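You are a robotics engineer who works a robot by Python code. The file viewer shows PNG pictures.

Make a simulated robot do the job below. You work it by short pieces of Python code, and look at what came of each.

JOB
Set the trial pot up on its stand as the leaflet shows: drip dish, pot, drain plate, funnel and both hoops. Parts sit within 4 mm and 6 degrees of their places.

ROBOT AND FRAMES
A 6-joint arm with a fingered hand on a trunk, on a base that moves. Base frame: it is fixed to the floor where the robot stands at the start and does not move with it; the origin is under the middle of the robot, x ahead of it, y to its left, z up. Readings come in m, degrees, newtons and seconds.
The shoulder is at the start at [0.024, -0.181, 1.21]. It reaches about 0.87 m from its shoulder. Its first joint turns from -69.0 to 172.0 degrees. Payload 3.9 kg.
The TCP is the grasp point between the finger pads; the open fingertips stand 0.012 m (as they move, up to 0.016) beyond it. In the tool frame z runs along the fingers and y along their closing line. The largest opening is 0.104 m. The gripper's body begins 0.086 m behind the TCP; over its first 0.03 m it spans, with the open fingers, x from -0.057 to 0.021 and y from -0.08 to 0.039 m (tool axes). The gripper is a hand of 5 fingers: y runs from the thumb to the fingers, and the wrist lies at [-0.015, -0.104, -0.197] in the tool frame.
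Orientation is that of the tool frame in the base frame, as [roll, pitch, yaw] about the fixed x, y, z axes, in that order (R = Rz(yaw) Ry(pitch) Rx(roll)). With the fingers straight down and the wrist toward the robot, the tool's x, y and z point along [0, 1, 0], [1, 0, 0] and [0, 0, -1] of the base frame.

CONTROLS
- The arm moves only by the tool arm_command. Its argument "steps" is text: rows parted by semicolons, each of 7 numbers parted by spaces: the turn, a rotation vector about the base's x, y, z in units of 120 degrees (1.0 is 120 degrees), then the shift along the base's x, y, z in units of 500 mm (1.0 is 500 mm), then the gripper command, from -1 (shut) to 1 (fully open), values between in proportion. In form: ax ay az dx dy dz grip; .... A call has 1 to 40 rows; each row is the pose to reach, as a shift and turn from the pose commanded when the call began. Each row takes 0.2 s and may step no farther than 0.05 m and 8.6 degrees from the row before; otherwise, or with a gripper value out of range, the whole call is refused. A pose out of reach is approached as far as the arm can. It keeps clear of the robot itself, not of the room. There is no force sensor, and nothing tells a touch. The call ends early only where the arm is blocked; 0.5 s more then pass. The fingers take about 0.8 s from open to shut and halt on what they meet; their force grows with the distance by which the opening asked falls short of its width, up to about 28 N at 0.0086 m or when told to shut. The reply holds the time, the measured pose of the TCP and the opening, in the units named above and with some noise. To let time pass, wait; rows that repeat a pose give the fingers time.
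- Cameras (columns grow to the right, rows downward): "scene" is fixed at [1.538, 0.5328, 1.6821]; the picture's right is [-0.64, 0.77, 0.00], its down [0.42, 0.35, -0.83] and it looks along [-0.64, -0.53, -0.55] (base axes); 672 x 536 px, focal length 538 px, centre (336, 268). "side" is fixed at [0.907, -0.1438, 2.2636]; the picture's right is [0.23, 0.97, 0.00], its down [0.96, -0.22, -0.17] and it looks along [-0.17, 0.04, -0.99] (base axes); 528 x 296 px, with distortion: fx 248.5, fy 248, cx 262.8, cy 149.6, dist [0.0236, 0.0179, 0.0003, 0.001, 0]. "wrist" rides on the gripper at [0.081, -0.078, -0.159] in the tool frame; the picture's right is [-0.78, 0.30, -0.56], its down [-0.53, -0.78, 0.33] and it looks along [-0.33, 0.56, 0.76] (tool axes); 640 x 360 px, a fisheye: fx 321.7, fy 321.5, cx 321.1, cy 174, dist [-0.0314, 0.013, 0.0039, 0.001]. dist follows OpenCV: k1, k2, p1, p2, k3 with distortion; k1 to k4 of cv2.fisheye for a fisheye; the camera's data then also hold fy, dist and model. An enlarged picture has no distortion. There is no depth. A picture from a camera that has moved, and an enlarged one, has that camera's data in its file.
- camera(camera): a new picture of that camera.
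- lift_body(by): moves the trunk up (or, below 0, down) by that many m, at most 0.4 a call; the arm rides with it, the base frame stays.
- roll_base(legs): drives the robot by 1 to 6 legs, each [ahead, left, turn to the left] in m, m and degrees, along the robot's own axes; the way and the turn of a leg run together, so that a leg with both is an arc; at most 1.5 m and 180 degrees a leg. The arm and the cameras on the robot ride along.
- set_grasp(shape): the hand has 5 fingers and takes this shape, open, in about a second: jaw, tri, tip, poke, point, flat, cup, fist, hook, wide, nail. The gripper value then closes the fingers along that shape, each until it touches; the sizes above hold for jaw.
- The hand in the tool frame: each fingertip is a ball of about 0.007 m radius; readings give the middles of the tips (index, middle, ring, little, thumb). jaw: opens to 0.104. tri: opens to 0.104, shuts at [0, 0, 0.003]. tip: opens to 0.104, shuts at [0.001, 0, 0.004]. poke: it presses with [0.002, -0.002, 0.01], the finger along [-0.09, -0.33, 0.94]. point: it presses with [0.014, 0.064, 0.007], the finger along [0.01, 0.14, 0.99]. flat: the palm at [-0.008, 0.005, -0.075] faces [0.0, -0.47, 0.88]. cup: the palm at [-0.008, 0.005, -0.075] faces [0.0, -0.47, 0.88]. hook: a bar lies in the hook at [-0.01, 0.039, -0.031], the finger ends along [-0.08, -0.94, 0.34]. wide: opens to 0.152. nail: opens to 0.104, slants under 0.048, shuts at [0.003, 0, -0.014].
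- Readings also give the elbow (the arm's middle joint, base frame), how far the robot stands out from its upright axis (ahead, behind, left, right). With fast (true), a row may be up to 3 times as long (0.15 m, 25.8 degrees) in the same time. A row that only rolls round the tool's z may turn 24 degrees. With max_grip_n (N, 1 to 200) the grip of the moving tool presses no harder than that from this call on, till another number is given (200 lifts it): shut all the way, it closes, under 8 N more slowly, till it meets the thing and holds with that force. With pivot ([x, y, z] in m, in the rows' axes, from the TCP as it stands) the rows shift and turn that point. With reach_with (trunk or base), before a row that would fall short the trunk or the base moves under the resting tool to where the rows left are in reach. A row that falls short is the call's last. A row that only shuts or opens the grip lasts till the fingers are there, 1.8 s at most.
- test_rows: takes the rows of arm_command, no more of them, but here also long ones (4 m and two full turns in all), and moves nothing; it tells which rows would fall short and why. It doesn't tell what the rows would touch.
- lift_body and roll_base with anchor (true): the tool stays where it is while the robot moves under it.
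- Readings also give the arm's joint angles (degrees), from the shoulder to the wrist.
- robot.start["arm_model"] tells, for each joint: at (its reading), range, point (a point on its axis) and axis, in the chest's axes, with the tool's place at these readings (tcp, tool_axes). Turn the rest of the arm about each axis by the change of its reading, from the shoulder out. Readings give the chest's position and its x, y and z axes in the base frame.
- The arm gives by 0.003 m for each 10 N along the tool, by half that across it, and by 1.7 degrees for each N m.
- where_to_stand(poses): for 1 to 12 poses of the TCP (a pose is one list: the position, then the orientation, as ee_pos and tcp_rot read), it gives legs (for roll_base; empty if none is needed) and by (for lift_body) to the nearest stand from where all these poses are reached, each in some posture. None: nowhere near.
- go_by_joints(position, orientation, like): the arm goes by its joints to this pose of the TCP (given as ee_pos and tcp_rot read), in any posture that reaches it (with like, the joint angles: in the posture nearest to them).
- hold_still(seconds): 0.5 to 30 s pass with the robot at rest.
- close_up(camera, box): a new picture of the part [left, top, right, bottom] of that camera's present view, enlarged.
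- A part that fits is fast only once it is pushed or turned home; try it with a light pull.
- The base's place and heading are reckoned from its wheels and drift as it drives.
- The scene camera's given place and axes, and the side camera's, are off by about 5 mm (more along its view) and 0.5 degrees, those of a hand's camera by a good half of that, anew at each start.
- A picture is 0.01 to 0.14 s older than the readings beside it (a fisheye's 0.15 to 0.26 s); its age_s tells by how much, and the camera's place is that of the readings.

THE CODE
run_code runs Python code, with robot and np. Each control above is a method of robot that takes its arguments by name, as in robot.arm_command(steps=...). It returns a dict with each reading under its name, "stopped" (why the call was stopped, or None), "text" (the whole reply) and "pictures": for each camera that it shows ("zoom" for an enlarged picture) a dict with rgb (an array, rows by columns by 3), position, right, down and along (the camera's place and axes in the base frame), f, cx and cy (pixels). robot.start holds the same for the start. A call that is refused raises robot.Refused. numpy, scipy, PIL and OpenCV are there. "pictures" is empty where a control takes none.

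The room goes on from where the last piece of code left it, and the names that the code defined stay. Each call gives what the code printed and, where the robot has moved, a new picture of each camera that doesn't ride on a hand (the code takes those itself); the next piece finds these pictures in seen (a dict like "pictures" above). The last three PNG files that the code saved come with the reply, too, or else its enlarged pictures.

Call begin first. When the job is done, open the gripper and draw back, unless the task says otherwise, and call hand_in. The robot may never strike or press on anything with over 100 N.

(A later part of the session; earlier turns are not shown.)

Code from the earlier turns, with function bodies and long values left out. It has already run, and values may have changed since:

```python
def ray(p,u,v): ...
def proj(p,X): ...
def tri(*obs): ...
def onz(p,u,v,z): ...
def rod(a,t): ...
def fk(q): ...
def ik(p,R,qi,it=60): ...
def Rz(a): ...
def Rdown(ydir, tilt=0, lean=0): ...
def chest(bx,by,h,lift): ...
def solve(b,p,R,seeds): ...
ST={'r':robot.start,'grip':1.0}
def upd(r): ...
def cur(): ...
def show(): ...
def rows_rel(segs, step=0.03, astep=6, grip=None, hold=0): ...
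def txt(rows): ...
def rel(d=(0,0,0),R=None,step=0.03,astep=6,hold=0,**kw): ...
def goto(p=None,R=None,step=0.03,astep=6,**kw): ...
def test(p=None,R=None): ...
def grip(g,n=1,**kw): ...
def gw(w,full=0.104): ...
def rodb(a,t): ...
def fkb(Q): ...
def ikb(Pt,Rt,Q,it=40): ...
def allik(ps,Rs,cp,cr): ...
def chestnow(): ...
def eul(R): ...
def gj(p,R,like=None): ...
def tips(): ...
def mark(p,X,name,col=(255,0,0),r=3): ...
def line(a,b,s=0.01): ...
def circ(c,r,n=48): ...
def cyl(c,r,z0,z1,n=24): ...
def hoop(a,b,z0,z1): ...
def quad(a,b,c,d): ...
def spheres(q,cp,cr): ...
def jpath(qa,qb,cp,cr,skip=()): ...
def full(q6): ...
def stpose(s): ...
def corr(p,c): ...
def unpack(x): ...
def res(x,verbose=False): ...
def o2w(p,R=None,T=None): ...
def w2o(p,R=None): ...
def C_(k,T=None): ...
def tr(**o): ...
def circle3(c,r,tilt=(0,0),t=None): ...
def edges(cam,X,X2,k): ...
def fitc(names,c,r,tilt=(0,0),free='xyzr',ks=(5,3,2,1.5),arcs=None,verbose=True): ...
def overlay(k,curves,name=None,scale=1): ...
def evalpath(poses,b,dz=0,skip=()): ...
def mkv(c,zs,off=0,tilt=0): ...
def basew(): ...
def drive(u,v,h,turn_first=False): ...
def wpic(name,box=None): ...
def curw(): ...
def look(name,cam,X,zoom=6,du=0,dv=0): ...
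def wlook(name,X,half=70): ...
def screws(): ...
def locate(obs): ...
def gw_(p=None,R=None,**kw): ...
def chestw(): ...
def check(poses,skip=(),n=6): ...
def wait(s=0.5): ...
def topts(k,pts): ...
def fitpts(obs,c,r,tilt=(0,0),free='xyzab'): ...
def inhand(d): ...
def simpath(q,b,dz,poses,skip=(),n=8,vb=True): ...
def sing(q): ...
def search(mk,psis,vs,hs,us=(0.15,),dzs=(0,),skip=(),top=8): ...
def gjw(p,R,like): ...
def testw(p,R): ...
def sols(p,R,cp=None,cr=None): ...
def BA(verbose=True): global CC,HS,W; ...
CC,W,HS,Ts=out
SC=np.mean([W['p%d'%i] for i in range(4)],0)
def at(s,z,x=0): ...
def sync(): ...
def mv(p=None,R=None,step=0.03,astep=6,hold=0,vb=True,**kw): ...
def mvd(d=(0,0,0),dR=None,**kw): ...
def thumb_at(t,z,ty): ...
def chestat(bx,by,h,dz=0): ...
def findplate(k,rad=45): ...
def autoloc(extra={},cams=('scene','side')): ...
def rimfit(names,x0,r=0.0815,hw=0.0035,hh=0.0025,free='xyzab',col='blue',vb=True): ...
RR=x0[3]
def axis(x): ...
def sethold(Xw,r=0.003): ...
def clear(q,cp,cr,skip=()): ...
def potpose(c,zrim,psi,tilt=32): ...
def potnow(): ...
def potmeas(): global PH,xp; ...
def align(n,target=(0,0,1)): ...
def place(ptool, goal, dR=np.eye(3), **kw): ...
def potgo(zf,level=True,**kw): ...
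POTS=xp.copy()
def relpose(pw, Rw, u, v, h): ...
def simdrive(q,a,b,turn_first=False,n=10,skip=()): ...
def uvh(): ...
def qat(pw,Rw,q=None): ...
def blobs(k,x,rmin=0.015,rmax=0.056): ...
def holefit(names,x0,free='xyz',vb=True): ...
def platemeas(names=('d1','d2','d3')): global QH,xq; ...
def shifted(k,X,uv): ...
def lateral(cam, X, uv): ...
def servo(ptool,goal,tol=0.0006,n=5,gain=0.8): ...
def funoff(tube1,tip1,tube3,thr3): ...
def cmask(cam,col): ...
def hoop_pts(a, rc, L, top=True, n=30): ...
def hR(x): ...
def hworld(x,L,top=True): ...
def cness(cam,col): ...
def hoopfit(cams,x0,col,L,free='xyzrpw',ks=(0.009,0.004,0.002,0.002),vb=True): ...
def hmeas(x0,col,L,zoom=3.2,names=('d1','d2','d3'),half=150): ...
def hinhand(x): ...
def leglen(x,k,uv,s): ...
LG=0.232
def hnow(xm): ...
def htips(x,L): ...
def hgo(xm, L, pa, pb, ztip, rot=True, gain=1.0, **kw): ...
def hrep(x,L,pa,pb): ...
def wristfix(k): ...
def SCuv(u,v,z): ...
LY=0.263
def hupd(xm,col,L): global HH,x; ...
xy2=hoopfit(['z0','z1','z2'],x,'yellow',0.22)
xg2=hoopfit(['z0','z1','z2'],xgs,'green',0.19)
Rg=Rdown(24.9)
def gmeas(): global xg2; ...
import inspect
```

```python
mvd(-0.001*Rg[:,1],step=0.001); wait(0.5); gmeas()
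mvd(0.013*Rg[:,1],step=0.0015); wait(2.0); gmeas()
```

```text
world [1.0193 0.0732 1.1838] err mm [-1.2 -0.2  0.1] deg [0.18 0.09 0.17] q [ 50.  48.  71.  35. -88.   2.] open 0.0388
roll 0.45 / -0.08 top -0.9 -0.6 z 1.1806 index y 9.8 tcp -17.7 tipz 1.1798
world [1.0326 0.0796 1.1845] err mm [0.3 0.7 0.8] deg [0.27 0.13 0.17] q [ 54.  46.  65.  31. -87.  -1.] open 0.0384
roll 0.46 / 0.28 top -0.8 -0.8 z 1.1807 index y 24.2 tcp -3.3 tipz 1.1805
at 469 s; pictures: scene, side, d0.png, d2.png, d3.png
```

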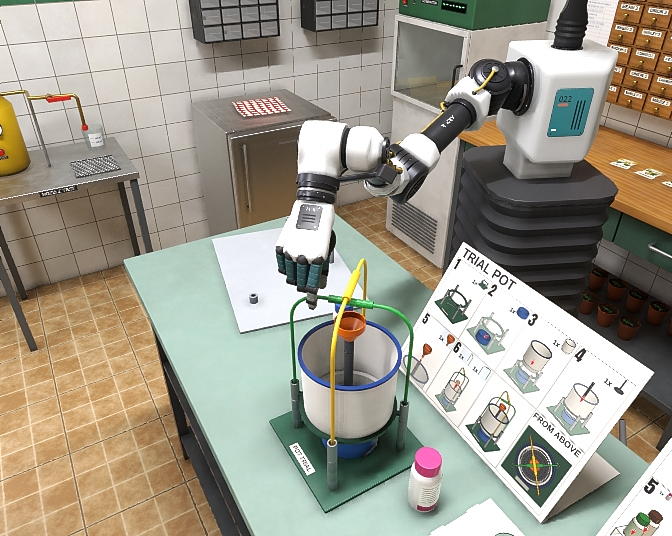

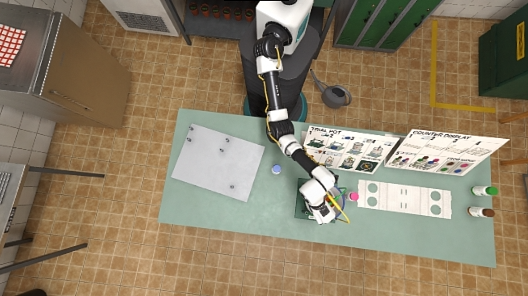

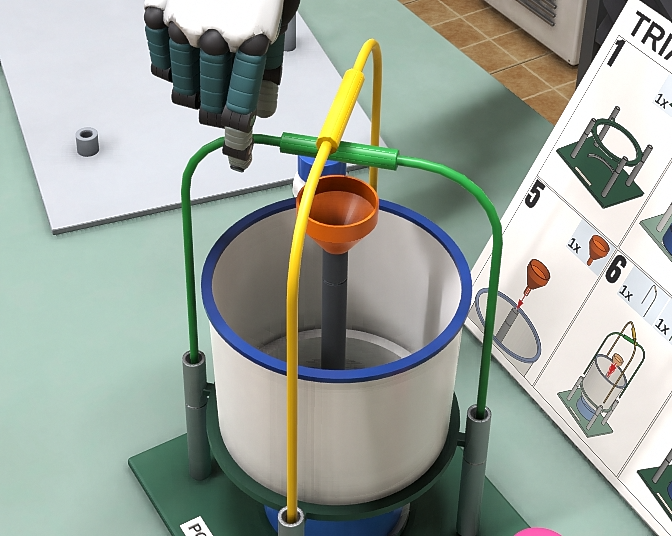

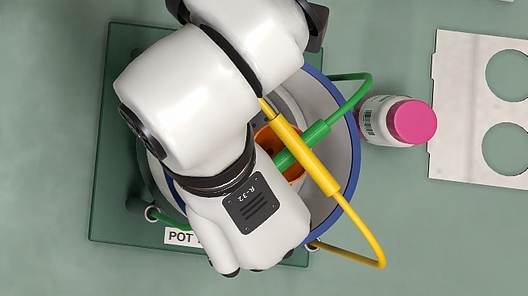

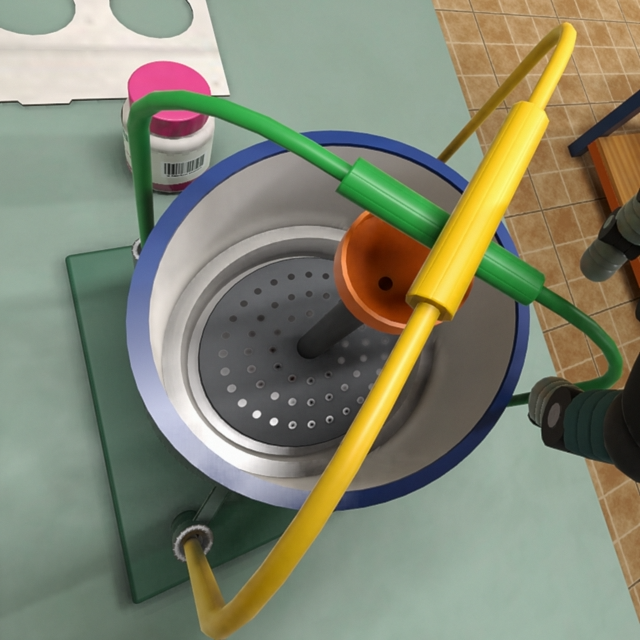

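```python
p,R=curw()
mvd(np.array([0,0,0.03]),step=0.005)
mvd(np.array([0,0,1.31-p[2]-0.03]),step=0.012); wait(0.5)
print(curw()[0], uvh())
```

```text
world [1.0322 0.0781 1.2163] err mm [-0.1 -0.8  2.6] deg [0.18 0.09 0.17] q [ 60.  45.  63.  29. -90.  -3.] open 0.0384
world [1.0317 0.0798 1.31  ] err mm [-0.6  0.9  0.9] deg [0.18 0.09 0.17] q [ 80.  40.  51.  17. -97. -10.] open 0.0384
[1.032  0.0796 1.3101] [ 0.1574  0.2006 45.2664]
at 473 s; pictures: scene, side
```

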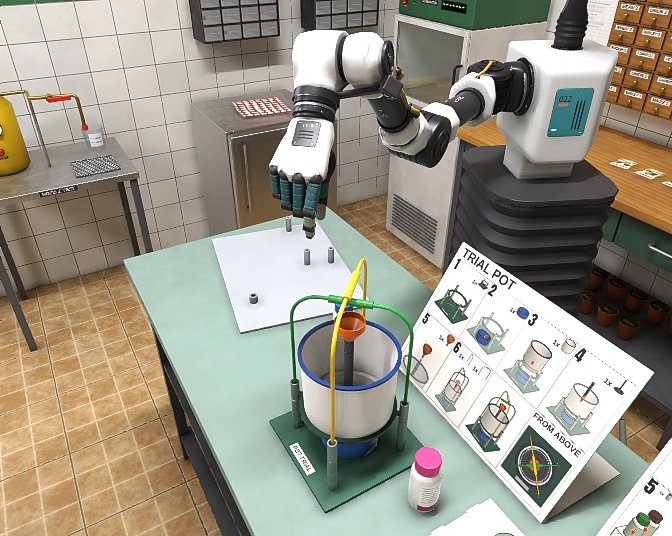

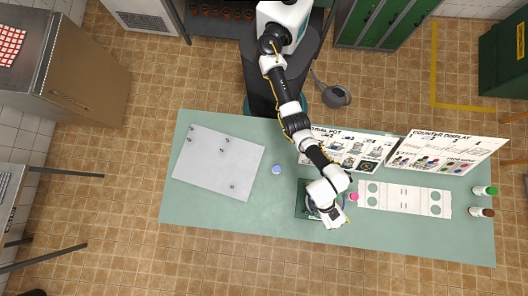

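```python
simdrive([80,40,51,17,-97,-10],uvh(),(0.08,0.12,20))
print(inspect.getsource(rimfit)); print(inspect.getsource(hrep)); print(POTS)
```

```text
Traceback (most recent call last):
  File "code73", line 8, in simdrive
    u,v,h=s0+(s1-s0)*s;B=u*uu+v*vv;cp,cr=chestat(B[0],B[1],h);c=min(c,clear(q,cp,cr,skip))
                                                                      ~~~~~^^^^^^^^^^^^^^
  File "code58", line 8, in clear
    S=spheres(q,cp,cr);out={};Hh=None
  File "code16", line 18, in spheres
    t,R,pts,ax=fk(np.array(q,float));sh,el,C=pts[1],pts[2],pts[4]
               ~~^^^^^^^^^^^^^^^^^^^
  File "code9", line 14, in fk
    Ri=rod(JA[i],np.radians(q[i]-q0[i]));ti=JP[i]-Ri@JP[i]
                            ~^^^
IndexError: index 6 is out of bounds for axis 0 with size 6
at 473 s; pictures: none, as the robot has not moved
```

```python
print(ST['r']['joint angles'])
simdrive(ST['r']['joint angles'],uvh(),(0.08,0.12,20))
```

```text
[80.1, 40.3, 0.0, 51.0, 17.1, -96.6, -10.1]
drive clearance (0.142, 'yellow') ends at [ 0.8303 -0.3049  1.3165]
at 473 s; pictures: none, as the robot has not moved
```

```python
drive(0.08,0.12,20); sync(); grip(1,2); wait(5)
look('z0','scene',(SC[0],SC[1],1.04),1.9); look('z2','side',(SC[0],SC[1],1.08),5.2)
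xyF=hoopfit(['z0','z2'],xy2,'yellow',0.22); hrep(xyF,LY,W['p0'],W['p2'])
xgF=hoopfit(['z0','z2'],xg2,'green',0.19); hrep(xgF,LG,W['p3'],W['p1'])
print('yellow top off',((xyF[:2]-SC[:2])*1000).round(1),'green top off',((xgF[:2]-SC[:2])*1000).round(1))
pf=rimfit(['z0','z2'],POTS,r=RR); print('pot off',((pf[:2]-SC[:2])*1000).round(1))
look('z1','scene',(SC[0]-0.12,SC[1]+0.17,1.0),2.2)
```

```text
t 475.8 pos [0.8372, -0.3163, 1.3106] rot [179.9, -0.2, 90.2] open 0.0386 q [80.1, 40.3, 0.0, 51.0, 17.1, -96.6, -10.1] elbow [0.5037, -0.2065, 1.3317] base [0.1178, 0.0706, 20.5] trunk [-0.449, 0.008]
base u,v,h 0.0805 0.1165 20.17
yellow [1.0125 0.1303 1.211 ] roll,pitch,yaw [-0.18  0.27 25.18] a 0.1099 rc 0.0486 n [(28, 43), (43, 40)] med mm 0.13
tip offsets mm [ -1.8  -0.9 -37.8] [ -0.8  -0.2 -38.9]
green [1.0123 0.1297 1.1807] roll,pitch,yaw [  0.56   0.18 114.9 ] a 0.0984 rc 0.0499 n [(43, 40), (43, 29)] med mm 0.24
tip offsets mm [ -1.9  -2.4 -37.3] [ -2.1  -0.8 -38. ]
yellow top off [-0.3  0.7] green top off [-0.5  0. ]
rim [1.0128 0.1302 1.0804] r 0.0818 tilt [ 0.19 -0.21] n [104, 111] med 0.18
pot off [-0.   0.5]
at 482 s; pictures: scene, side, z0.png, z2.png, z1.png
```

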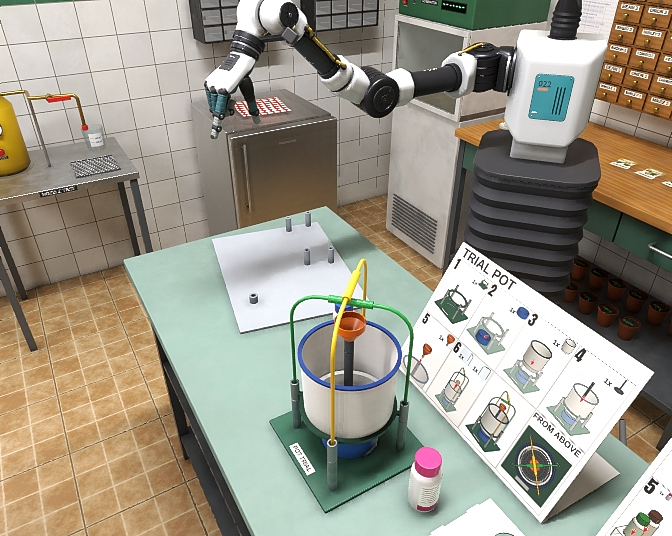

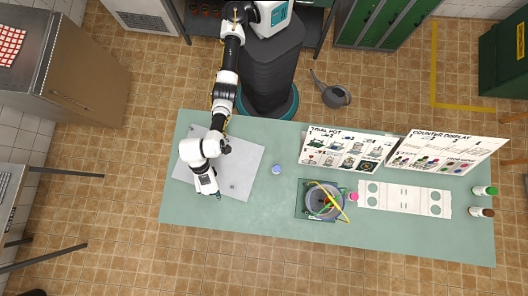

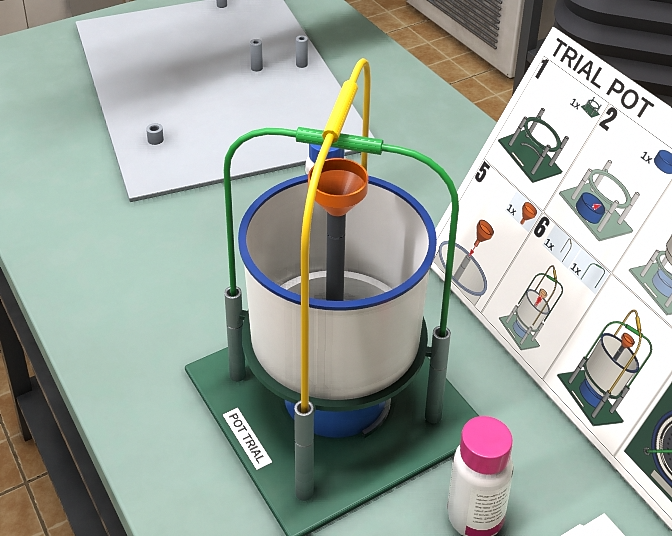

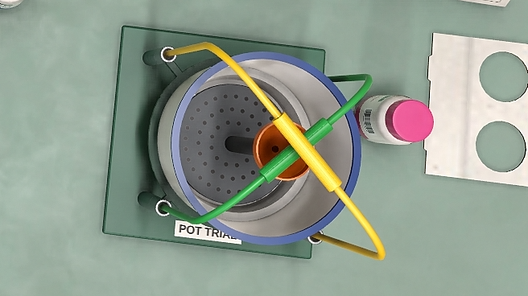

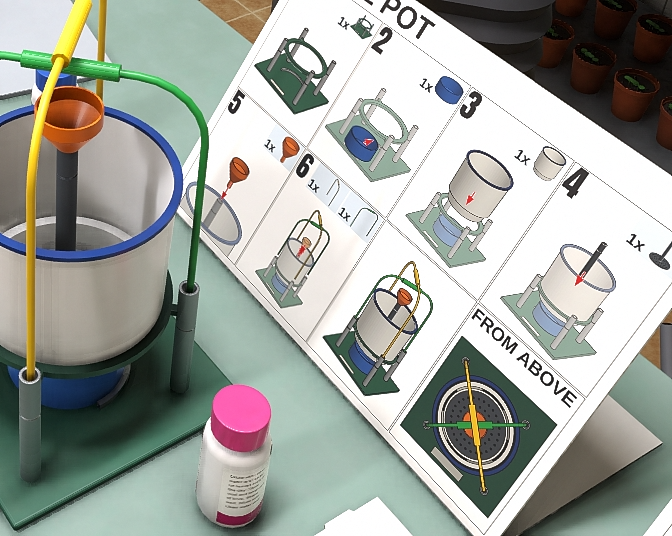

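Request:
hand_in()

```text
Handed in.
```

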